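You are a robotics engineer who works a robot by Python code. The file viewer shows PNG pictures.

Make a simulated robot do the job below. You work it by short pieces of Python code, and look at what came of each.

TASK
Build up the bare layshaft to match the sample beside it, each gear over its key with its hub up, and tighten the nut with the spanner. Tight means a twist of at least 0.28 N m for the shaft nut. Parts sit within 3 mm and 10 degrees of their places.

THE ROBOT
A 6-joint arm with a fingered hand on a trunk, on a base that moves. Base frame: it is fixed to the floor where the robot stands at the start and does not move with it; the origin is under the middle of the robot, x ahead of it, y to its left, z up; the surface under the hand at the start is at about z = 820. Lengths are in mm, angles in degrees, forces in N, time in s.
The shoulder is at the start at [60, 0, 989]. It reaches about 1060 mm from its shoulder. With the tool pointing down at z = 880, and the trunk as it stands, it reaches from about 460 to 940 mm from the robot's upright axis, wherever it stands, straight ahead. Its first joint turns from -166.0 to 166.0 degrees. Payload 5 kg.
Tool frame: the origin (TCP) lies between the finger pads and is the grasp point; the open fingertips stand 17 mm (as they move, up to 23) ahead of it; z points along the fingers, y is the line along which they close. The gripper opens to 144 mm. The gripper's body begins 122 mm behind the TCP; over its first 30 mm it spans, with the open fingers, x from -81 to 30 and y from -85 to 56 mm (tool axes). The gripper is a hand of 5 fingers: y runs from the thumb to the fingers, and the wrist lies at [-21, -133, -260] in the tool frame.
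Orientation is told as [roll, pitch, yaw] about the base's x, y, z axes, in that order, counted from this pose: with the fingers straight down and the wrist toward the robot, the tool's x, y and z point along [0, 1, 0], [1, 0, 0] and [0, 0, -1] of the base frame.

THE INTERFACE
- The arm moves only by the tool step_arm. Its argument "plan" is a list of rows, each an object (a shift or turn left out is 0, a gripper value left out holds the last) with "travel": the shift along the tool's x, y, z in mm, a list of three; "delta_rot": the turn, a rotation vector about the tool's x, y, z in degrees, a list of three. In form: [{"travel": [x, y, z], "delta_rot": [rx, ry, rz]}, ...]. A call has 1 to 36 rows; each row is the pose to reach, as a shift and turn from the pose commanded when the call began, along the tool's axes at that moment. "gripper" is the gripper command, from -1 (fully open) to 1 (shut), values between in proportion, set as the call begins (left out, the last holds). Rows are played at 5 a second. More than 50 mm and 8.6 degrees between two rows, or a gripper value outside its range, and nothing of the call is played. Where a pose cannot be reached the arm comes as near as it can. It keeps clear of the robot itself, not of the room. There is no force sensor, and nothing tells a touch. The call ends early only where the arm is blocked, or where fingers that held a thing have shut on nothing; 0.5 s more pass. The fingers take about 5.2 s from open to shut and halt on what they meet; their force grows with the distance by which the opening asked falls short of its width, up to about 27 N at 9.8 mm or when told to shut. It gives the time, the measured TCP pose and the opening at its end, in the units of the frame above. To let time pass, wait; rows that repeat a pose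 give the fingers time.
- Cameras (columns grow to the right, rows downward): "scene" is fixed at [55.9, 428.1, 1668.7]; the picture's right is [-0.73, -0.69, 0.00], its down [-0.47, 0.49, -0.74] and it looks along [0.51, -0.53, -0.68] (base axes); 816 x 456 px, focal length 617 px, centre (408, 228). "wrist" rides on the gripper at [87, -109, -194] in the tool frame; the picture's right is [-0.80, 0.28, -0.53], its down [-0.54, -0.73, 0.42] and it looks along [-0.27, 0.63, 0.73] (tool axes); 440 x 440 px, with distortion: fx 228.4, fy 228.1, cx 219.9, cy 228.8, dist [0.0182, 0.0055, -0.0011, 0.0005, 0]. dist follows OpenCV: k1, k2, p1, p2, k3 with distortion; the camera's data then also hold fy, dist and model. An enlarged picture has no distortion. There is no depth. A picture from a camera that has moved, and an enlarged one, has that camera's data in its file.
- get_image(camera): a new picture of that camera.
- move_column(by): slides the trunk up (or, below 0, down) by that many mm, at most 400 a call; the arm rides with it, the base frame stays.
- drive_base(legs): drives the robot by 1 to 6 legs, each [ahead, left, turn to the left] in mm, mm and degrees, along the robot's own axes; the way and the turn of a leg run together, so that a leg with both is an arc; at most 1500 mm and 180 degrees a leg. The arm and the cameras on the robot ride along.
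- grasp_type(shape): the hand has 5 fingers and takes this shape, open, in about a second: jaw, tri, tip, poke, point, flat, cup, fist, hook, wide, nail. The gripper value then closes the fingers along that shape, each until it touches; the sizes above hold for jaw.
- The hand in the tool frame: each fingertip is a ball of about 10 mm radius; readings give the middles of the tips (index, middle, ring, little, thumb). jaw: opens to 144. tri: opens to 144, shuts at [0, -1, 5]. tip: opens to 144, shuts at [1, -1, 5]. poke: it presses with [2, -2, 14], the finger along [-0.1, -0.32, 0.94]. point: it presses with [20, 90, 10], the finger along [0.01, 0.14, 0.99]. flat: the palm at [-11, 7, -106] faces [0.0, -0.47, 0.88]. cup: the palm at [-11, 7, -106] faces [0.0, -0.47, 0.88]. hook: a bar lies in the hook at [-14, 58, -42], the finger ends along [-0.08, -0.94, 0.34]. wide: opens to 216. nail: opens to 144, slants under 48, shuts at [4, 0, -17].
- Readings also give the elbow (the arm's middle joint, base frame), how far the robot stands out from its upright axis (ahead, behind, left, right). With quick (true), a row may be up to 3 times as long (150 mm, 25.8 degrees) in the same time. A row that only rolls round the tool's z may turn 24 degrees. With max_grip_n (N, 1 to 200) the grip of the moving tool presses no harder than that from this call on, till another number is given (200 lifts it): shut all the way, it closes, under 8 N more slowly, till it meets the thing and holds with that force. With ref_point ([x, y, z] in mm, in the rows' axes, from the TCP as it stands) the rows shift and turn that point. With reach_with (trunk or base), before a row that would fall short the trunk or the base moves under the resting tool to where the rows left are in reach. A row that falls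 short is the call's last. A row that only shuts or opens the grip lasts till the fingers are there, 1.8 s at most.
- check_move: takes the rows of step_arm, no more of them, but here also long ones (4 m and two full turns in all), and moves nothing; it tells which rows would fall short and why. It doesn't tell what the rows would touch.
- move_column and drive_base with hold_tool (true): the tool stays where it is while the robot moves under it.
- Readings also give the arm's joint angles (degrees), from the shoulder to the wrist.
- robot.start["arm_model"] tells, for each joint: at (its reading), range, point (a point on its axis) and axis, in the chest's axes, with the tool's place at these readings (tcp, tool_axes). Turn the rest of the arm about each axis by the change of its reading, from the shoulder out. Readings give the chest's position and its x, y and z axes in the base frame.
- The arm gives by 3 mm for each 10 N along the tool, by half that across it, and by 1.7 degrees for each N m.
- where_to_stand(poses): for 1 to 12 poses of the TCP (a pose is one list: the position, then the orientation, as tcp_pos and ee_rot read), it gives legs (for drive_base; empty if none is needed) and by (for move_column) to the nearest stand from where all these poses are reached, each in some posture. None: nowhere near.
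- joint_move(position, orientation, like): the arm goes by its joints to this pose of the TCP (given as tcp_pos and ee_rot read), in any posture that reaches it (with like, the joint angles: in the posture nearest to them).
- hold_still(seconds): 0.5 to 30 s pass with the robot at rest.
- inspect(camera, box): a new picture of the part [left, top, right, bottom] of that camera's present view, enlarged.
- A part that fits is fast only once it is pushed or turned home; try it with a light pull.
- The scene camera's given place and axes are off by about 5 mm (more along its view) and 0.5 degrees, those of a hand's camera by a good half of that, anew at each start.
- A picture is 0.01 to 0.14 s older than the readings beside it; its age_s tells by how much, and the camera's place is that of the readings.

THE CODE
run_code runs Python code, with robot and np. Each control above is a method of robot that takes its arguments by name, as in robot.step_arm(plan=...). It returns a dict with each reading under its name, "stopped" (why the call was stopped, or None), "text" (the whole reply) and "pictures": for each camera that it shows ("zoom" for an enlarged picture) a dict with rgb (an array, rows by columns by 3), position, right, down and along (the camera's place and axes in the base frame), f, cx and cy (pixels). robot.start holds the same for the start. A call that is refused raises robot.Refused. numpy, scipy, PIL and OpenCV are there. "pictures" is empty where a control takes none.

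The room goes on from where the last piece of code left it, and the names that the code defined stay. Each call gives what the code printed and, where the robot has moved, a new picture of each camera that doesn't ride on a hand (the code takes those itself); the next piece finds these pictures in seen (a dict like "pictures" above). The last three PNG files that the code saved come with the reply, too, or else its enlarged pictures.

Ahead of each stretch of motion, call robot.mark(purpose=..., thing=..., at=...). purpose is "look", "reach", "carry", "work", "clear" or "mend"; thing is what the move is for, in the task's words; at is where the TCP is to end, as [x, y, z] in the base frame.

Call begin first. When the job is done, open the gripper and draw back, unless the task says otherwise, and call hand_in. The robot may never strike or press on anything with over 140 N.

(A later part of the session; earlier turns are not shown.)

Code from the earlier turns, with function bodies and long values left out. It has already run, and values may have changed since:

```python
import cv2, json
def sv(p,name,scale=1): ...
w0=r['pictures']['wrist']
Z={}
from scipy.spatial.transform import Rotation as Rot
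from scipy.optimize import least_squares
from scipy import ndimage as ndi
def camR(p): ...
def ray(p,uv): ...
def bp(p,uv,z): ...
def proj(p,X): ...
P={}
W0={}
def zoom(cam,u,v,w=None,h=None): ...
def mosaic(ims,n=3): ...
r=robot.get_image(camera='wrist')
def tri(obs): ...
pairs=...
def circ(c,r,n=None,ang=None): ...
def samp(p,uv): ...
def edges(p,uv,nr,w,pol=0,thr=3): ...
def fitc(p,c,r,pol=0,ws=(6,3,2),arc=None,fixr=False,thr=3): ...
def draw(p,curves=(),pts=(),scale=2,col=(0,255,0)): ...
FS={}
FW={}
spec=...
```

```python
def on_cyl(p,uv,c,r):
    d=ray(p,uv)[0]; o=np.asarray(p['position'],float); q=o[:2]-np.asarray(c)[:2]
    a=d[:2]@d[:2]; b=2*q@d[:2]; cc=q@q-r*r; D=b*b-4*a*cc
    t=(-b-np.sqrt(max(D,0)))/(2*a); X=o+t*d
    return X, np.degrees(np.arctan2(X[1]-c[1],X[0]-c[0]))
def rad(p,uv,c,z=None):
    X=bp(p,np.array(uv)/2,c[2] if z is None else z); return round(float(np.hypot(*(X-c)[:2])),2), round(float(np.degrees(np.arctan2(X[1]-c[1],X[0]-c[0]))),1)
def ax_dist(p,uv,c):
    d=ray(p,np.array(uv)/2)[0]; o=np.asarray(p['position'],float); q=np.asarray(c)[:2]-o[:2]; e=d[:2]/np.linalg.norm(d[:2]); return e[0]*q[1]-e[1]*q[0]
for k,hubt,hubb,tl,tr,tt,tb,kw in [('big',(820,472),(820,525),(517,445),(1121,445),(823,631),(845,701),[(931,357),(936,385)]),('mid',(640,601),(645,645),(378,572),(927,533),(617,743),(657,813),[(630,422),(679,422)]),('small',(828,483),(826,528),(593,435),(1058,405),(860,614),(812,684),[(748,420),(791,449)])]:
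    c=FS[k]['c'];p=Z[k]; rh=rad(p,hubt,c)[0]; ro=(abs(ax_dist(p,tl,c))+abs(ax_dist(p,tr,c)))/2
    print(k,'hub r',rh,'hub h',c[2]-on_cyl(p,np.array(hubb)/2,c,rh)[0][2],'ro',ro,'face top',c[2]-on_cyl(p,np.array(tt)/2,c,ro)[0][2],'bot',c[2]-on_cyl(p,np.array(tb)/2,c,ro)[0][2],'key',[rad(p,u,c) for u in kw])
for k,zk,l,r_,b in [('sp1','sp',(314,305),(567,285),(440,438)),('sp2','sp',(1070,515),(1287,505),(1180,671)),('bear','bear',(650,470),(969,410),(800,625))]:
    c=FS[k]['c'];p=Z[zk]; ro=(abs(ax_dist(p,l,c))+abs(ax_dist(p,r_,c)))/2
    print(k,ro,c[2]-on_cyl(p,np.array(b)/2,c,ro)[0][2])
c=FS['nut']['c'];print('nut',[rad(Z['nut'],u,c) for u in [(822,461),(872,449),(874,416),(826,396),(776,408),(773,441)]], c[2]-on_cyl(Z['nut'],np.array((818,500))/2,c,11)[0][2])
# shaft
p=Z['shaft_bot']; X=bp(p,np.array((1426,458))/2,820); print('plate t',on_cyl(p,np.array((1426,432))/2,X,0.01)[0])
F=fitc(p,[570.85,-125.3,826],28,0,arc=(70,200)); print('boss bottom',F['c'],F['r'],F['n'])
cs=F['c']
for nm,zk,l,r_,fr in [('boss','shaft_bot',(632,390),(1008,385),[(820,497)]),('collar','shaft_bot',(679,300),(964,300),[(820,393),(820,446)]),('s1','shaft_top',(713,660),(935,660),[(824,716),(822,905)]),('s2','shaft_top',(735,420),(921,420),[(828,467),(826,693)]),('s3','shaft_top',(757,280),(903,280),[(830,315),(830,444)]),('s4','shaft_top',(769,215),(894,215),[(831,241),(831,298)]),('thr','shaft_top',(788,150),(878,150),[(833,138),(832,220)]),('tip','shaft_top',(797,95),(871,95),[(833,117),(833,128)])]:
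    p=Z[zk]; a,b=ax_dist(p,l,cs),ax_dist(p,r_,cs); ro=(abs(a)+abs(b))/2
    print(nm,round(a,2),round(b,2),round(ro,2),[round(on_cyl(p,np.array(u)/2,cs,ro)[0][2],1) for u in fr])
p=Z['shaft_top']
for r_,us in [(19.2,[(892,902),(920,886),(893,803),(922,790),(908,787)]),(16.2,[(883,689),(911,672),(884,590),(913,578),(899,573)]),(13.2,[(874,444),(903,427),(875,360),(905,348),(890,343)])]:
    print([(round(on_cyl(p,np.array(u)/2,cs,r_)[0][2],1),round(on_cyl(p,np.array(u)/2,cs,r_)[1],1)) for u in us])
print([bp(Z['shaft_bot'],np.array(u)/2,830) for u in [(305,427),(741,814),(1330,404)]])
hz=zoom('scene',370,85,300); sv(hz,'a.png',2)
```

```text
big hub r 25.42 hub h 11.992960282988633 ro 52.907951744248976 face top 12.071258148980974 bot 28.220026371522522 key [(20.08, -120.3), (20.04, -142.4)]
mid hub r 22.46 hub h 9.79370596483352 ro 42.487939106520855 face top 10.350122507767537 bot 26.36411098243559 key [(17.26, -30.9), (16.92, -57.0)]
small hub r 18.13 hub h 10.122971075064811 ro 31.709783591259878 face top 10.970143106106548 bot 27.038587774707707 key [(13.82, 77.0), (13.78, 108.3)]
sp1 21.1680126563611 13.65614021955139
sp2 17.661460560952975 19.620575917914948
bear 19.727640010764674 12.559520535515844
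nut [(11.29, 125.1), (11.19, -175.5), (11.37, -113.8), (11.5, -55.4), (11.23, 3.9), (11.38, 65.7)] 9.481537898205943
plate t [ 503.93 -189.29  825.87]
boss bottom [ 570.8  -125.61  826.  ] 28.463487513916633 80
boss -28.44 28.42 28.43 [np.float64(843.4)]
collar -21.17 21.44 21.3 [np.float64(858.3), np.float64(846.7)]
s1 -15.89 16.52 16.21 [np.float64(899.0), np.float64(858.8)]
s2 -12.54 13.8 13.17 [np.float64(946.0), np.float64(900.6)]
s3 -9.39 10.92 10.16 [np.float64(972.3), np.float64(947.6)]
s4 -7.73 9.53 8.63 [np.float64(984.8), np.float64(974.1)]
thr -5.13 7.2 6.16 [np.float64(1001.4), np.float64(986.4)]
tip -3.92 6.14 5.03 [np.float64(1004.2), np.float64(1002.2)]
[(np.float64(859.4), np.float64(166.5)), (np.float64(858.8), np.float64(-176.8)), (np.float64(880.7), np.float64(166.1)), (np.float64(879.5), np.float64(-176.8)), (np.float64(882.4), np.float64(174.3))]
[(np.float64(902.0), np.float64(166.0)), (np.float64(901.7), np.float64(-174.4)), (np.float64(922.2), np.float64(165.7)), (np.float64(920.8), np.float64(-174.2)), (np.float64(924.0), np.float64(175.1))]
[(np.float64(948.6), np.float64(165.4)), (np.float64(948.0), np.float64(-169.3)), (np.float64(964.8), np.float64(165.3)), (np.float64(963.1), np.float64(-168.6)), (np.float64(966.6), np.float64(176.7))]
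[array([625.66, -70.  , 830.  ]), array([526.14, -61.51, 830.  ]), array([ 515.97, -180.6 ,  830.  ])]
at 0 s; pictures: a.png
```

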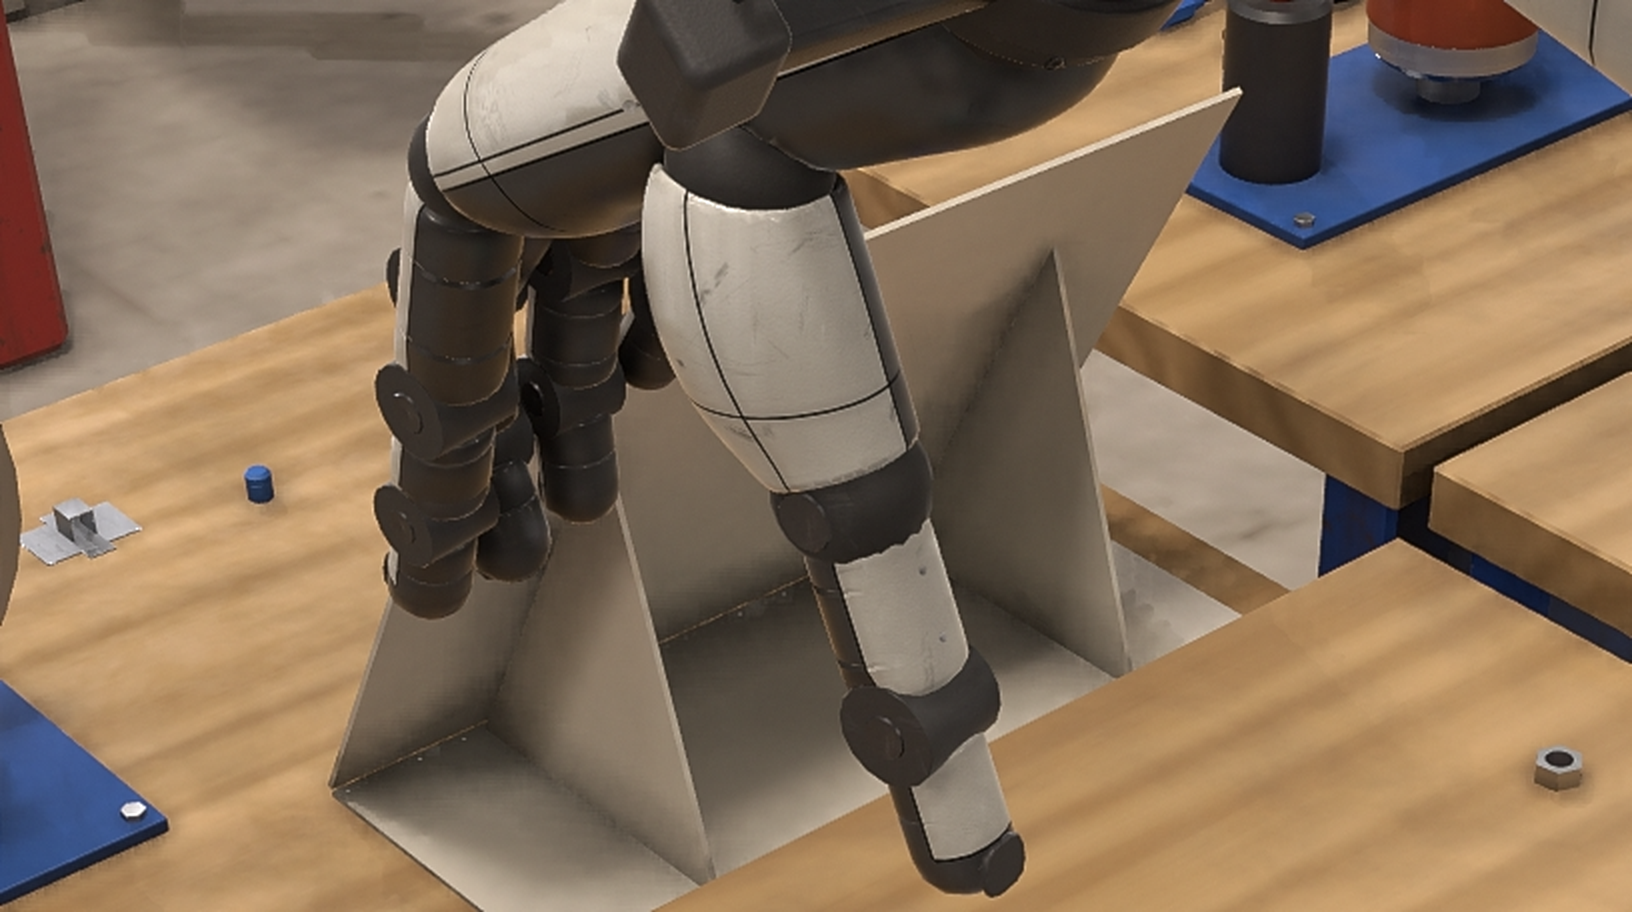

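```python
AM=robot.start['arm_model']; q_at=np.array(AM['at']); PT=np.array(AM['point']); AX=np.array(AM['axis']); RNG=np.array(AM['range'])
R0=np.array([[0,1,0],[1,0,0],[0,0,-1.]]).T
def Rof(e): return Rot.from_euler('xyz',e,degrees=True).as_matrix()@R0
def Eof(R): return Rot.from_matrix(R@R0.T).as_euler('xyz',degrees=True)
def Rz(a): return Rot.from_euler('z',a,degrees=True).as_matrix()
chest=np.array(robot.start['chest position'])
def fk(q,ch=None,allp=False):
    R=np.eye(3); t=np.zeros(3); pts=[]
    for i in range(7):
        pts.append(R@PT[i]+t)
        if i==2: continue
        Ri=Rot.from_rotvec(AX[i]/np.linalg.norm(AX[i])*np.radians(q[i]-q_at[i])).as_matrix()
        t=R@(PT[i]-Ri@PT[i])+t; R=R@Ri
    ch=chest if ch is None else ch
    if allp: return np.array(pts)+ch
    return R@np.array(AM['tcp'])+t+ch, R@np.array(AM['tool_axes']).T
IDX=[0,1,3,4,5,6]
def ik(p,R,q0,ch=None):
    def f(x):
        q=np.zeros(7); q[IDX]=x; a,b=fk(q,ch); return np.r_[a-p,300*Rot.from_matrix(b@R.T).as_rotvec()]
    s=least_squares(f,np.clip(np.array(q0)[IDX],RNG[IDX,0]+.01,RNG[IDX,1]-.01),bounds=(RNG[IDX,0],RNG[IDX,1]),max_nfev=40)
    q=np.zeros(7); q[IDX]=s.x; return q,np.linalg.norm(s.fun)
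for nm,p in [('shaft hi',[562,-128,1030]),('shaft lo',[562,-128,885])]:
    print(nm)
    for sg in (1,-1):
        q=q_at.copy()
        for y in range(0,200,20):
            q,e=ik(np.array(p,float),Rof([0,0,sg*y]),q); print(sg*y,q.round(0),round(e,1))
            if e>5: break
sv(zoom('wrist',405,400,74),'a.png',2)
```

```text
shaft hi
0 [ 22.  -8.   0. 111.   6.  51. -46.] 0.0
20 [ 27.  -3.   0. 106.  15.  64. -78.] 0.0
40 [  29.    4.    0.   98.   15.   80. -103.] 0.0
60 [  29.   12.    0.   89.    8.   97. -126.] 0.0
80 [  28.   19.    0.   79.   -3.  115. -147.] 0.0
100 [  25.   26.    0.   69.  -19.  134. -172.] 0.0
120 [  18.   23.    0.   74.  -22.  126. -172.] 74.5
0 [ 22.  -8.   0. 111.   6.  51. -46.] 0.0
-20 [ 16. -10.   0. 113. -16.  47.  -6.] 0.0
-40 [  9.  -9.   0. 112. -40.  55.  29.] 0.0
-60 [  3.  -5.   0. 108. -55.  70.  51.] 0.0
-80 [  0.   2.   0. 101. -64.  88.  64.] 0.0
-100 [ -1.   9.   0.  92. -70. 106.  72.] 0.0
-120 [  0.  17.   0.  82. -75. 124.  76.] 0.0
-140 [  3.  24.   0.  72. -82. 143.  78.] 0.0
-160 [  6.  29.   0.  65. -92. 164.  76.] 5.3
shaft lo
0 [ 22.  -0.   0. 125.  26.  28. -56.] 0.0
20 [ 27.   5.   0. 119.  33.  45. -90.] 0.0
40 [  29.   11.    0.  111.   28.   62. -112.] 0.0
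60 [  29.   18.    0.  102.   19.   78. -131.] 0.0
80 [  28.   24.    0.   92.    7.   94. -148.] 0.0
100 [  25.   30.    0.   83.   -6.  109. -167.] 0.0
120 [  19.   31.    0.   82.  -15.  111. -172.] 49.1
0 [ 22.  -0.   0. 125.  26.  28. -56.] 0.0
-20 [ 16.  -3.   0. 127. -14.  22.   6.] 0.0
-40 [  9.  -2.   0. 126. -49.  34.  54.] 0.0
-60 [  3.   3.   0. 121. -60.  51.  74.] 0.0
-80 [  0.   9.   0. 114. -63.  69.  85.] 0.0
-100 [ -1.  15.   0. 105. -63.  85.  92.] 0.0
-120 [  0.  22.   0.  96. -63. 101.  98.] 0.0
-140 [  3.  28.   0.  86. -62. 115. 104.] 0.0
-160 [  6.  34.   0.  78. -61. 127. 110.] 0.0
-180 [ 10.  37.   0.  73. -57. 136. 120.] 0.0
at 0 s; pictures: a.png
```

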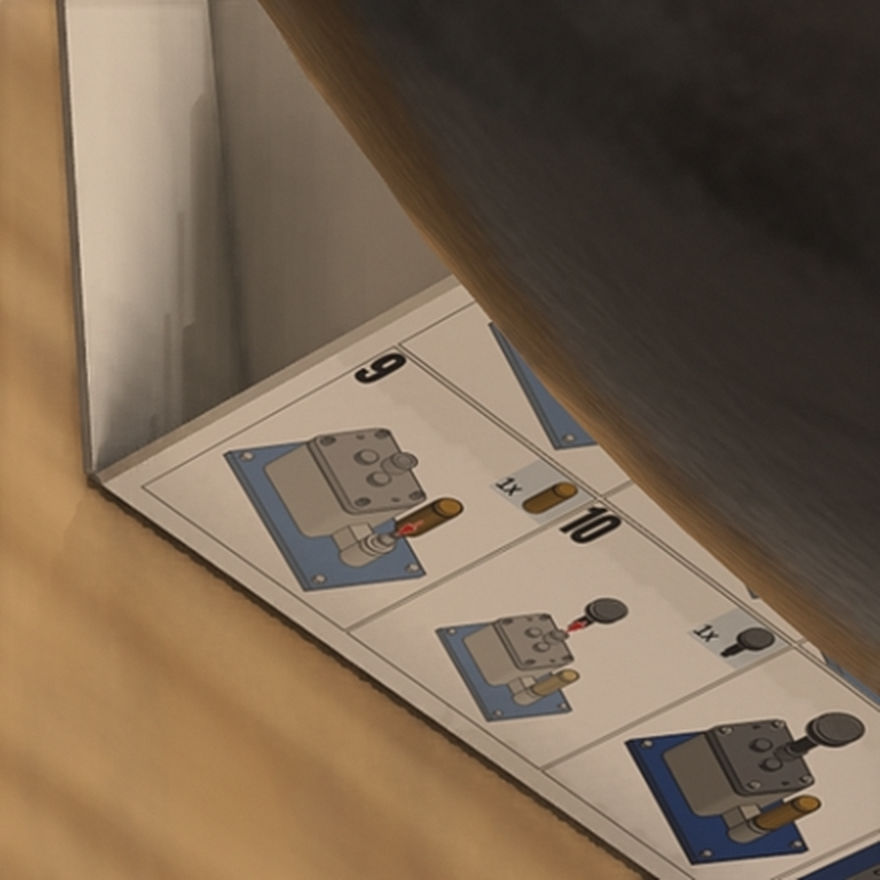

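```python
from scipy.spatial.transform import Slerp
for nm in ['big','sp1','mid','sp2','small','bear','wash','nut']:
    p=FS[nm]['c']+[-10,-4,0]; p[2]=842; out=[]
    for sg in (1,-1):
        q=q_at.copy(); last=None
        for y in range(0,200,10):
            yy=sg*y+(-40 if nm=='nut' else 0)
            q,e=ik(p,Rof([0,0,yy]),q)
            if e>1: break
            last=yy
        out.append(last)
    print(nm,out)
pc=np.array(robot.start['tcp_pos'],float); Rc=R0.copy(); last=robot.start; LOG=[]
def G(w): return float(np.clip(1-2*w/144.,-1,1))
def rows_from(poses):
    return [dict(travel=[float(v) for v in Rc.T@(p-pc)],delta_rot=[float(v) for v in Rot.from_matrix(Rc.T@R).as_rotvec(degrees=True)]) for p,R in poses]
def asR(o): 
    o=np.asarray(o,float)
    return Rof([0,0,float(o)]) if o.ndim==0 else (Rof(o) if o.ndim==1 else o)
def path(wps,v=40,w=7.5,blend=30,acc=14,nmin=1):
    """smooth path through waypoints; v mm/row, w deg/row"""
    ps=[pc]+[np.array(p,float) for p,_ in wps]; Rs=[Rc]
    for _,o in wps: Rs.append(Rs[-1] if o is None else asR(o))
    Es=np.array([Eof(R) for R in Rs]); Es[:,2]=np.degrees(np.unwrap(np.radians(Es[:,2])))
    X=np.c_[np.array(ps),Es]
    met=lambda D: np.maximum(np.linalg.norm(D[:,:3],axis=1),np.linalg.norm(D[:,3:],axis=1)*v/w)+1e-9
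    s=np.r_[0,np.cumsum(met(np.diff(X,axis=0)))]
    N=2000; ss=np.linspace(0,s[-1],N); D=np.stack([np.interp(ss,s,X[:,i]) for i in range(6)],1)
    k=int(min(blend/s[-1],.3)*N)
    if len(wps)>1 and k>1:
        E=np.r_[2*D[0]-D[k:0:-1],D,2*D[-1]-D[-2:-k-2:-1]]; D=ndi.uniform_filter1d(E,2*k+1,axis=0)[k:-k]
    s=np.r_[0,np.cumsum(met(np.diff(D,axis=0)))]; L=s[-1]
    a=min(acc,v/2); ta=v/a
    if L<v*ta: ta=np.sqrt(L/a); T=2*ta
    else: T=L/v+ta
    n=max(int(np.ceil(T)),nmin); t=np.arange(1,n+1)*T/n
    st=np.where(t<ta,.5*a*t*t,np.where(t>T-ta,L-.5*a*(T-t)**2,.5*a*ta*ta+a*ta*(t-ta)))
    Y=np.stack([np.interp(st,s,D[:,i]) for i in range(6)],1)
    return [(y[:3],Rof(y[3:])) for y in Y]
def rep(r,full=False):
    global last
    last=r; d=np.array(r['tcp_pos'])-pc; dr=Rot.from_matrix(Rof(r['ee_rot'])@Rc.T).as_rotvec(degrees=True)
    LOG.append((pc.copy(),Rc.copy(),{k:v for k,v in r.items() if k!='pictures'}))
    print('t',r['clock'],'tcp',r['tcp_pos'],r['ee_rot'],'dev',d.round(1),dr.round(1),'w',r['grip_width'],'STOP '+str(r['stopped']) if r['stopped'] else '')
    if full or r['stopped']: print(r['text'])
def play(poses,g=None,full=False,**kw):
    global pc,Rc
    for i in range(0,len(poses),36):
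        ch=poses[i:i+36]; a=dict(plan=rows_from(ch),**kw)
        if g is not None: a['gripper']=g
        r=robot.step_arm(**a); pc,Rc=ch[-1][0].copy(),ch[-1][1].copy(); rep(r,full)
        if r['stopped']: break
    return r
def go(wps,g=None,full=False,mg=None,**kw):
    return play(path(wps,**kw),g,full,**({} if mg is None else dict(max_grip_n=mg)))
def chk(poses):
    q=np.array(last['joint angles'],float); worst=0; dq=0
    for p,R in poses:
        q2,e=ik(p,R,q,np.array(last['chest position'])); worst=max(worst,e); dq=max(dq,np.abs(q2-q).max()); q=q2
    print('rows',len(poses),'ik err',round(worst,1),'max dq',round(dq,1),'end',q.round(0))
def mark(purpose,thing,at): robot.mark(purpose=purpose,thing=thing,at=[round(float(x),1) for x in at])
pp=path([([610,-150,1130],28),([707,-317,940],70)]); chk(pp); print(robot.check_move(plan=rows_from(pp))['text'])
```

```text
big [60, -130]
sp1 [50, -80]
mid [110, -130]
sp2 [100, -140]
small [None, None]
bear [140, -190]
wash [120, -190]
nut [None, None]
rows 15 ik err 21.0 max dq 24.3 end [  36.   68.    0.   12.  -12.  133. -146.]
would fall short: row 13, 14, 15 (row 13: the arm is stretched; short by 8.0 mm and 1.0 degrees; the last pose is in reach with the trunk moved by 150.0 mm; with reach_with the robot looks for a place from which the rows are in reach)
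fingertips at the last pose, as now bent (base frame): [[726.0, -238.0, 935.0], [750.0, -245.0, 934.0], [772.0, -252.0, 940.0], [791.0, -263.0, 966.0], [678.0, -395.0, 937.0]]
at 0 s; pictures: scene
```

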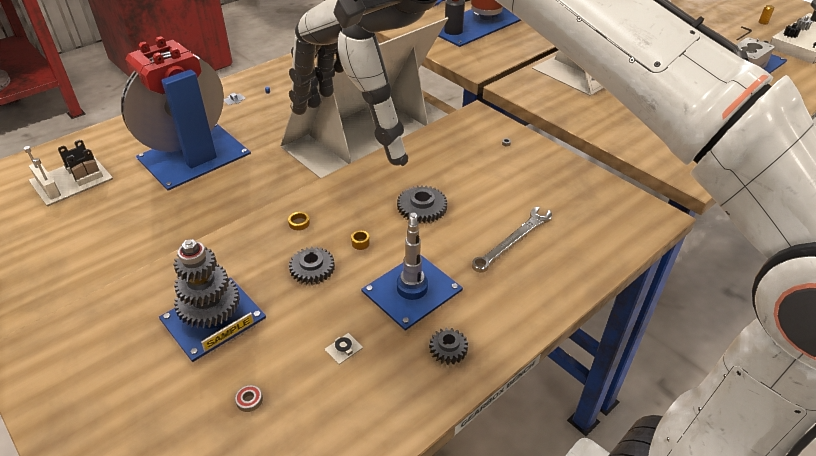

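```python
mark('reach','large gear',[707,-317,843])
r=robot.grasp_type(shape='tri'); rep(r,True)
pp=path([([620,-150,1110],24)]); chk(pp)
r=play(pp,g=G(132),full=True)
w1=robot.get_image(camera='wrist')['pictures']['wrist']; sv(w1,'a.png',2)
```

```text
t 0.9 tcp [538.0, 8.9, 1245.2] [0.0, 0.1, -0.2] dev [-0.3 -0.3 -0.3] [ 0.   0.1 -0.2] w 143.6 
clock: 0.9
tcp_pos: [538.0, 8.9, 1245.2]
ee_rot: [0.0, 0.1, -0.2]
grip_width: 143.6
shape: tri
fingertips: [[13.4, 80.5, 5.5], [-13.0, 82.1, 6.7], [-37.1, -9.6, -76.4], [-51.9, -13.4, -81.0], [-0.7, -83.2, 2.8]]
joint angles: [2.0, -11.8, 0.0, 84.1, -23.1, 83.9, -26.2]
elbow: [27.6, 1.1, 1342.8]
trunk travel left (down, up): [-398.0, 192.0]
robot x, y, heading: [3.4, -0.0, 0.1]
stands out: [646.0, 319.0, 319.0, 319.0]
chest position: [0.3, 1.3, 988.8]
chest axes: [[1.0, 0.0, -0.0004], [0.0, 1.0, -0.0004], [0.0004, 0.0004, 1.0]]
rows 9 ik err 0.0 max dq 9.3 end [ 27.   8.   0.  82.   8.  80. -80.]
t 3.8 tcp [619.4, -148.2, 1110.3] [-0.1, 0.0, 24.0] dev [-0.6  1.8  0.3] [-0.1 -0.  -0. ] w 133.1 
clock: 3.8
tcp_pos: [619.4, -148.2, 1110.3]
ee_rot: [-0.1, 0.0, 24.0]
grip_width: 133.1
shape: tri
fingertips: [[13.1, 76.0, 6.6], [-13.3, 76.1, 6.0], [-34.4, -11.1, -79.1], [-52.1, -11.1, -88.2], [-0.1, -76.5, 3.2]]
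joint angles: [26.5, 7.7, 0.0, 82.5, 7.7, 79.3, -79.4]
elbow: [135.2, -39.7, 1335.2]
joints allow a turn about the tool's z of: [150.0, -60.0]
trunk travel left (down, up): [-398.0, 192.0]
robot x, y, heading: [3.4, -0.0, 0.1]
stands out: [727.0, 319.0, 319.0, 319.0]
chest position: [0.7, 0.8, 988.8]
chest axes: [[1.0, 0.0, -0.0008], [0.0, 1.0, 0.0001], [0.0008, -0.0001, 1.0]]
at 4 s; pictures: scene, a.png
```

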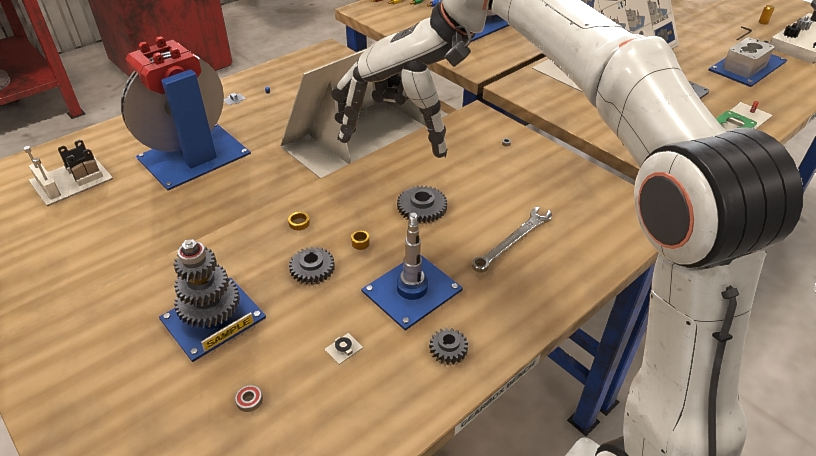

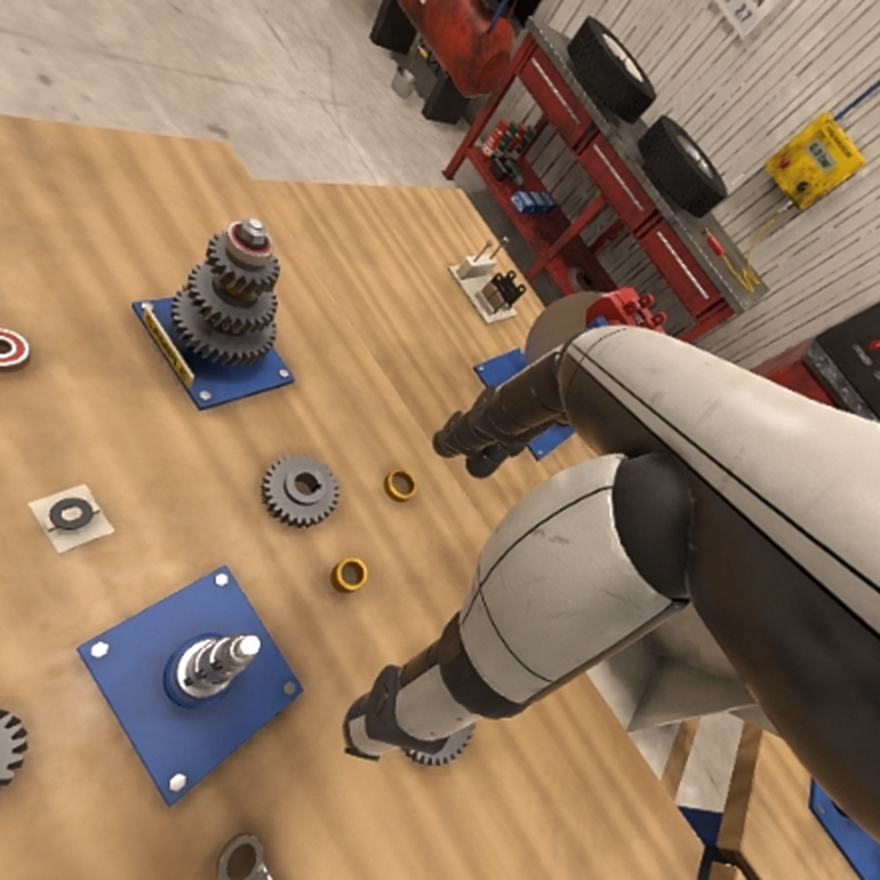

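```python
def hexp(c,R,a,closed=True):
    an=np.radians(a+60*np.arange(7 if closed else 6)); return np.asarray(c,float)+R*np.c_[np.cos(an),np.sin(an),0*an]
def fith(p,c,R,a,pol=-1,ws=(4,2.5,1.5),fixr=False,sides=range(6)):
    c=np.array(c,float)
    for w in ws:
        V=hexp(c,R,a); t=np.linspace(.15,.85,12)[:,None]
        X=np.vstack([V[i]*(1-t)+V[i+1]*t for i in sides]); T=np.vstack([np.tile(V[i+1]-V[i],(12,1)) for i in sides])
        uv=proj(p,X); tt=proj(p,X+T*1e-3)-uv; tt/=np.linalg.norm(tt,axis=1)[:,None]; nr=np.c_[tt[:,1],-tt[:,0]]; nr*=np.sign(((uv-proj(p,c))*nr).sum(1))[:,None]
        e,ok=edges(p,uv,nr,w,pol); e=e[ok]; Y=bp(p,e,c[2]); si=np.repeat(list(sides),12)[ok]; mm=np.linalg.norm(c-p['position'])/p['f']
        def f(q):
            an=np.radians(q[3]+30+60*si); return (Y[:,0]-q[0])*np.cos(an)+(Y[:,1]-q[1])*np.sin(an)-(R if fixr else q[2])*np.cos(np.pi/6)
        s=least_squares(f,[c[0],c[1],R,a],loss='soft_l1',f_scale=mm*.3); c[:2]=s.x[:2]; R=R if fixr else s.x[2]; a=s.x[3]
    inl=np.abs(s.fun)<mm*.8
    return dict(c=c,r=R,a=a,e=e[inl],n=int(inl.sum()*120/72),rms=float(np.sqrt(np.mean(s.fun[inl]**2))),p=p)
def coarse(p,X,c,pol,rng=40):
    """shift contour X in the picture for best edge score; returns new centre"""
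    uv=proj(p,X); t=np.roll(uv,-1,0)-np.roll(uv,1,0); t/=np.linalg.norm(t,axis=1)[:,None]; nr=np.c_[t[:,1],-t[:,0]]; u0=proj(p,c); nr*=np.sign(((uv-u0)*nr).sum(1))[:,None]
    g=np.arange(-rng,rng+.1,1.5); D=np.stack(np.meshgrid(g,g),-1).reshape(-1,1,2)
    a=samp(p,uv+2*nr+D).mean(-1)-samp(p,uv-2*nr+D).mean(-1)
    sc=np.clip(a*pol,-10,25).mean(1); i=sc.argmax(); return bp(p,u0+D[i,0],c[2]),sc[i]
# camera-in-tool (nominal)
Rt0=Rof(robot.start['ee_rot']); 
RCT=Rt0.T@camR(w0); PCT=Rt0.T@(w0['position']-np.array(robot.start['tcp_pos']))
def toolpose(p):
    p=p.get('raw',p); R=camR(p)@RCT.T; return np.asarray(p['position'])-R@PCT,R
print(PCT,toolpose(w1)[0],Eof(toolpose(w1)[1]))
def corr(p,d):
    raw=p.get('raw',p); q=dict(p); q['raw']=raw; R=camR(raw); R2=R@Rot.from_rotvec(np.radians(d[3:])).as_matrix()
    q['position']=np.asarray(raw['position'])+R@d[:3]; q['right'],q['down'],q['along']=R2.T; return q
FEAT={}
for k in ['big','mid','small','sp1','sp2','bear','nut']: FEAT[k]=dict(t='c',c=FS[k]['c'].copy(),r=FS[k]['r'],pol=1)
FEAT['tip']=dict(t='c',c=bp(Z['shaft_top'],(417,46),1004),r=5,pol=-1); FEAT['stip']=dict(t='c',c=bp(Z['samp_top'],(338.5,60.5),1004),r=5,pol=-1)
FEAT['sred']=dict(t='c',c=bp(Z['samp_top'],(353.5,108),985),r=16.5,pol=1)
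for k,zk,u in [('b1','shaft_bot',(305,427)),('b2','shaft_bot',(741,814)),('b3','shaft_bot',(1330,404)),('s0','samp_bot',(295,401)),('s1','samp_bot',(623,824)),('s2','samp_bot',(1379,375))]:
    FEAT[k]=dict(t='h',c=bp(Z[zk],np.array(u)/2,830),r=5.7,a=None,pol=-1)
FEAT['b0']=dict(t='h',c=FEAT['b1']['c']+FEAT['b3']['c']-FEAT['b2']['c'],r=5.7,a=None,pol=-1)
FEAT['s3']=dict(t='h',c=FEAT['s0']['c']+FEAT['s2']['c']-FEAT['s1']['c'],r=5.7,a=None,pol=-1)
del FEAT['stip']
def meas(p,k,c0=None,rng=12):
    f=FEAT[k]; c=f['c'] if c0 is None else c0
    if f['t']=='c':
        c,sc=coarse(p,circ(c,f['r'])[::2],c,f['pol'],rng); F=fitc(p,c,f['r'],f['pol'],ws=(3,2,1.5))
    else:
        best=None
        for a in ([0,15,30,45] if f['a'] is None else [f['a']]):
            V=hexp(c,f['r'],a); t=np.linspace(0,1,8,endpoint=False)[:,None]; X=np.vstack([V[i]*(1-t)+V[i+1]*t for i in range(6)])
            c2,sc=coarse(p,X,c,f['pol'],rng); F=fith(p,c2,f['r'],a,f['pol'])
            if best is None or F['n']-100*F['rms']>best['n']-100*best['rms']: best=F
        F=best
        if f['a'] is None and F['n']>90: f['a']=F['a']
    u=proj(p,F['c']); F['xy']=np.array([(u[0]-p['cx'])/p['f'],(u[1]-p['cy'])/p['f']]); return F
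VIEWS={}
def addview(name,cam,base,keys,off=np.zeros(3),d=np.zeros(6),rng=12,pics=None,show=True):
    V=VIEWS.setdefault(name,dict(cam=cam,raw=base,obs={})); ims=[]
    for k in keys:
        c0=FEAT[k]['c']+off
        if pics: p=corr(pics[k],d)
        else:
            cb=corr(base,d)
            if (c0-cb['position'])@cb['along']<30: continue
            u,v=proj(cb,c0); H,W=base['rgb'].shape[:2]
            if not(6<u<W-6 and 6<v<H-6): continue
            p=corr(zoom(cam,u,v),d)
        try: F=meas(p,k,c0,rng)
        except Exception as ex: print(k,'fail'); continue
        good=F['n']>=70 and abs(F['r']/FEAT[k]['r']-1)<.05
        if show: print(name,k,F['c'],round(F['r'],2),F['n'],round(F['rms'],3),round(F.get('a',0),1),'' if good else 'BAD')
        if good: V['obs'][k]=F['xy']
        im=draw(p,[circ(F['c'],F['r']) if FEAT[k]['t']=='c' else hexp(F['c'],F['r'],F['a'])],[],1,(0,255,0) if good else (255,0,0)); u=proj(p,F['c'])
        ims.append(cv2.getRectSubPix(im,(200,200),(float(u[0]),float(u[1]))))
    return ims
s0=robot.start['pictures']['scene']
ims=addview('S','scene',s0,[k for k in FEAT if k not in('b0','s3')])
pk={k:W0[k] for k in ['mid','small','sp1','sp2','bear','nut']}; pk.update(b1=W0['shaft'],b2=W0['shaft'],s1=W0['sample'],s2=W0['sample'],s3=W0['sample'],sred=W0['sample'])
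ims+=addview('w0','wrist',w0,list(pk),off=np.array([-15,-6.5,0]),pics=pk)
ims+=addview('w1','wrist',w1,['mid','sp1','sp2','b0','b1','b2','b3','s2','s3','sred','tip'],off=np.array([-14,-5,0]),rng=30)
sv(mosaic(ims,8),'a.png')
```

```text
[  88.05 -108.29 -193.56] [ 620.01 -148.88 1110.52] [ 0.04 -0.02 23.94]
S big [ 718.42 -313.42  846.  ] 16.52 113 0.072 0 
S mid [746.93 -35.72 846.  ] 13.47 110 0.06 0 
S small [436.25 -70.78 848.  ] 10.41 107 0.042 0 
S sp1 [864.22 -99.4  833.  ] 16.54 120 0.067 0 
S sp2 [ 728.67 -144.55  840.  ] 13.46 120 0.059 0 
S bear [597.64 216.16 832.  ] 8.93 120 0.031 0 
S nut [ 726.44 -618.77  830.  ] 6.24 120 0.063 0 
S tip [ 570.31 -126.61 1004.  ] 5.1 120 0.046 0 
S sred [781.23 161.72 985.  ] 16.41 39 0.113 0 BAD
S b1 [625.63 -70.02 830.  ] 5.82 120 0.053 54.5 
S b2 [526.06 -61.58 830.  ] 5.78 120 0.065 54.2 
S b3 [ 515.93 -180.62  830.  ] 5.8 120 0.067 54.7 
S s0 [835.1  218.31 830.  ] 5.83 120 0.046 55.2 
S s1 [735.11 226.67 830.  ] 5.78 120 0.051 55.1 
S s2 [724.85 106.99 830.  ] 5.8 120 0.049 54.8 
w0 mid [730.04 -42.22 846.  ] 13.33 111 0.059 0 
w0 small [424.13 -76.74 848.  ] 10.33 106 0.043 0 
w0 sp1 [ 845.27 -105.57  833.  ] 16.34 120 0.056 0 
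w0 sp2 [ 711.87 -150.22  840.  ] 13.31 120 0.043 0 
w0 bear [583.6 207.9 832. ] 8.81 120 0.035 0 
w0 nut [ 708.68 -622.44  830.  ] 6.14 120 0.071 0 
w0 b1 [609.68 -75.45 830.  ] 5.66 120 0.084 54.8 
w0 b2 [511.39 -66.79 830.  ] 5.65 120 0.081 55.4 
w0 s1 [718.47 218.52 830.  ] 5.65 120 0.052 55.1 
w0 s2 [708.02  99.87 830.  ] 5.64 120 0.05 54.2 
w0 s3 [806.53  91.27 830.  ] 5.73 120 0.061 -5.1 
w0 sred [762.64 155.83 985.  ] 16.14 47 0.146 0 BAD
w1 mid [730.12 -40.72 846.  ] 13.36 112 0.052 0 
w1 sp1 [ 845.55 -103.68  833.  ] 16.4 120 0.047 0 
w1 sp2 [ 711.86 -148.84  840.  ] 13.35 120 0.029 0 
w1 b0 [ 599.25 -192.24  830.  ] 5.74 120 0.049 -4.9 
w1 b1 [609.46 -73.4  830.  ] 5.56 120 0.073 54.9 
w1 b2 [510.95 -64.87 830.  ] 5.52 120 0.053 54.7 
w1 b3 [ 500.58 -183.58  830.  ] 5.61 120 0.092 53.8 
w1 s2 [708.1  102.58 830.  ] 5.66 120 0.074 55.3 
w1 s3 [806.83  93.91 830.  ] 5.78 120 0.059 -6.1 
w1 sred [763.86 158.65 985.  ] 17.13 97 0.05 0 
w1 tip [ 554.95 -128.71 1004.  ] 5.07 112 0.044 0
at 4 s; pictures: a.png
```

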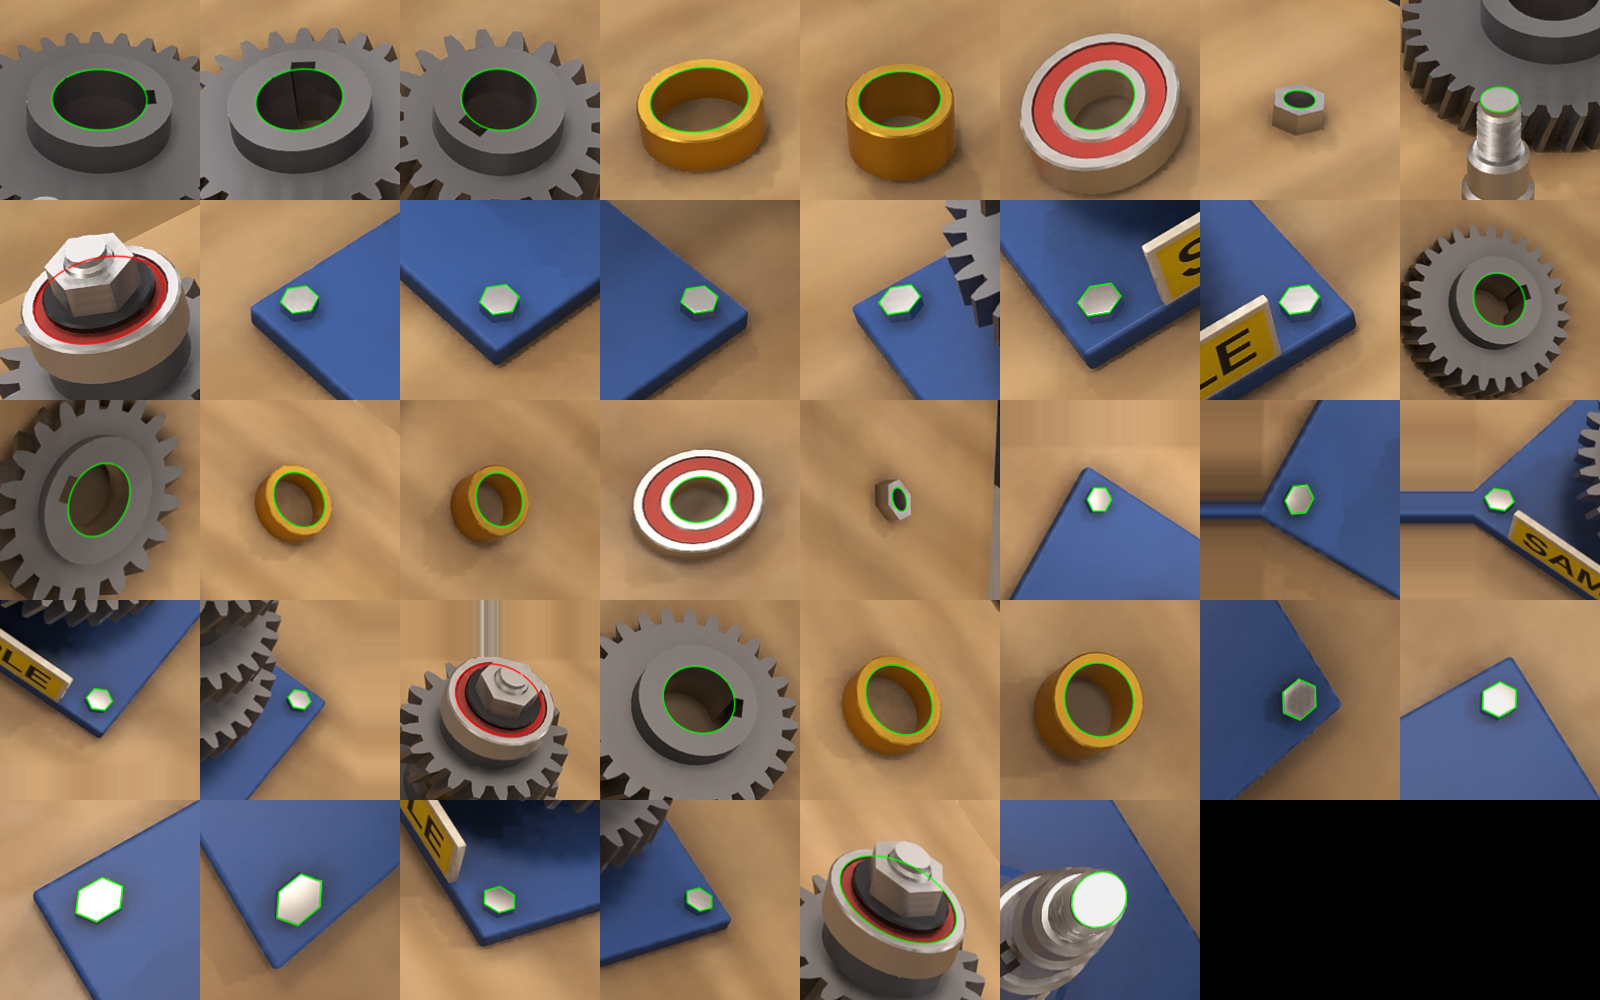

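```python
FEAT.pop('sred'); VIEWS['w1']['obs'].pop('sred')
CAL=dict(S=np.zeros(6),W=np.zeros(6),zt=820.)
HT=dict(big=28,mid=26,small=26,sp1=14,sp2=20,bear=12,nut=10)
def BA(verbose=True):
    ks=[k for k in FEAT if any(k in V['obs'] for V in VIEWS.values())]; ws=[n for n,V in VIEWS.items() if V['cam']=='wrist']
    x0=np.r_[CAL['S'],CAL['W'],CAL['zt'],np.concatenate([VIEWS[n].get('d',np.zeros(6)) for n in ws]),np.concatenate([FEAT[k]['c'] for k in ks])]
    base={n:(np.asarray(V['raw']['position'],float),camR(V['raw'])) for n,V in VIEWS.items()}
    def un(x): return x[:6],x[6:12],x[12],dict(zip(ws,x[13:13+6*len(ws)].reshape(-1,6))),dict(zip(ks,x[13+6*len(ws):].reshape(-1,3)))
    def f(x,dbg=False):
        dS,dW,zt,dv,X=un(x); res=[]
        for n,V in VIEWS.items():
            if not V['obs']: continue
            d=dS if V['cam']=='scene' else dW+dv[n]; o,R=base[n]; o=o+R@d[:3]; R=R@Rot.from_rotvec(np.radians(d[3:])).as_matrix()
            c=(np.array([X[k] for k in V['obs']])-o)@R; e=(c[:,:2]/c[:,2:]-np.array(list(V['obs'].values())))*c[:,2:]
            if dbg: print(n,'rms mm',np.sqrt((e**2).mean()).round(3),'max',np.abs(e).max().round(2),'' if V['cam']=='scene' else dv[n])
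            res.append(e.ravel()/.06)
        res+= [dS/[5,5,8,.5,.5,.5],dW/[3,3,4,.3,.3,.3]]+[dv[n]/VIEWS[n].get('sig',[.4,.4,.4,.06,.06,.06]) for n in ws]
        res.append([(X[k][2]-zt-h)/.5 for k,h in HT.items() if k in X]); bz=np.array([X[k][2] for k in X if FEAT[k]['t']=='h']); res.append((bz-bz.mean())/.03)
        res.append((X['tip'][:2]-np.mean([X[k][:2] for k in('b0','b1','b2','b3')],0))/.1); res.append([(zt-820)/5])
        return np.concatenate(res)
    s=least_squares(f,x0,loss='soft_l1',f_scale=2.5,x_scale='jac'); dS,dW,zt,dv,X=un(s.x)
    sd=np.sqrt(np.diag(np.linalg.pinv(s.jac.T@s.jac))); sS,sW,szt,_,sX=un(sd)
    CAL.update(S=dS,W=dW,zt=zt)
    for n in ws: VIEWS[n]['d']=dv[n]
    for k in ks: FEAT[k]['c']=X[k].copy()
    if verbose:
        f(s.x,True); print('S',dS,sS,'\nW',dW,sW,'\nzt',zt,szt)
        for k in ks:
            if k[0] not in 'bs' or k in HT or k=='b1': print(k,X[k],sX[k])
BA()
for p,r_ in [(w0,robot.start),(w1,last)]:
    Rt=Rof(r_['ee_rot']); print(Rt.T@(p['position']-np.array(r_['tcp_pos'])),Rot.from_matrix(Rt.T@camR(p)@RCT.T).as_rotvec(degrees=True))
print(np.linalg.norm(FEAT['b1']['c']-FEAT['b2']['c']),np.linalg.norm(FEAT['b3']['c']-FEAT['b2']['c']))
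```

```text
S rms mm 0.014 max 0.05 
w0 rms mm 0.018 max 0.05 [ 0.   -0.05 -0.06  0.02 -0.02  0.  ]
w1 rms mm 0.014 max 0.03 [-0.    0.03  0.05 -0.02  0.02 -0.  ]
S [ 3.89  3.75  7.23 -0.02  0.53 -0.07] [2.93 2.32 3.88 0.04 0.14 0.13] 
W [-0.01 -0.73 -0.42 -0.06  0.02 -0.02] [1.99 1.92 2.73 0.11 0.1  0.15] 
zt 823.2104970526701 2.885642707920898
big [ 698.43 -314.24  851.21] [2.17 2.24 2.93]
mid [728.64 -41.43 849.12] [1.64 1.58 2.87]
small [424.   -76.3  849.36] [2.16 1.98 2.87]
sp1 [ 842.61 -104.16  837.2 ] [1.72 1.71 2.9 ]
sp2 [ 710.43 -148.93  843.29] [1.81 1.77 2.89]
bear [582.83 207.61 835.23] [1.72 1.62 2.89]
nut [ 707.39 -619.63  833.1 ] [2.93 3.04 2.92]
tip [ 554.35 -128.52 1006.92] [1.96 1.84 2.71]
b1 [608.25 -74.01 835.03] [1.81 1.71 2.88]
[  88.05 -108.29 -193.56] [0. 0. 0.]
[  86.82 -107.99 -193.95] [-0.02  0.14  0.06]
97.9626482262281 118.07509197560309
at 4 s; pictures: none, as the robot has not moved
```

```python
def SZ(X,w=136):
    u,v=proj(corr(s0,CAL['S']),X); return corr(zoom('scene',u,v,w),CAL['S'])
def WZ(X,w=74,d=None,base=None):
    d=CAL['W'] if d is None else d
    base=robot.get_image(camera='wrist')['pictures']['wrist'] if base is None else base
    u,v=proj(corr(base,d),X); return corr(zoom('wrist',u,v,w),d)
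def sph(p,X,r=10): return circ(X,r,n=X-p['position'])
tp,tR=np.array(last['tcp_pos']),Rof(last['ee_rot']); tips=tp+np.array(last['fingertips'])@tR.T
p=SZ((tips[0]+tips[4])/2+[0,0,15]); sv(draw(p,[sph(p,t) for t in tips[[0,1,4]]]),'a.png')
a=WZ(tips[0]); b=WZ(tips[4]); sv(np.hstack([draw(q,[sph(q,t) for t in tips[[0,1,4]]]) for q in (a,b)]),'b.png')
p=SZ(tp+[0,0,80],240); 
sv(draw(p,[tp+np.array([[x,-40,z],[x,40,z]])@tR.T for x in (0,30) for z in (-100,-110,-120,-130)]+[tp+np.array([[x,0,0],[x,0,-140]])@tR.T for x in (0,30)]),'c.png')
```

```text
at 4 s; pictures: a.png, b.png, c.png
```

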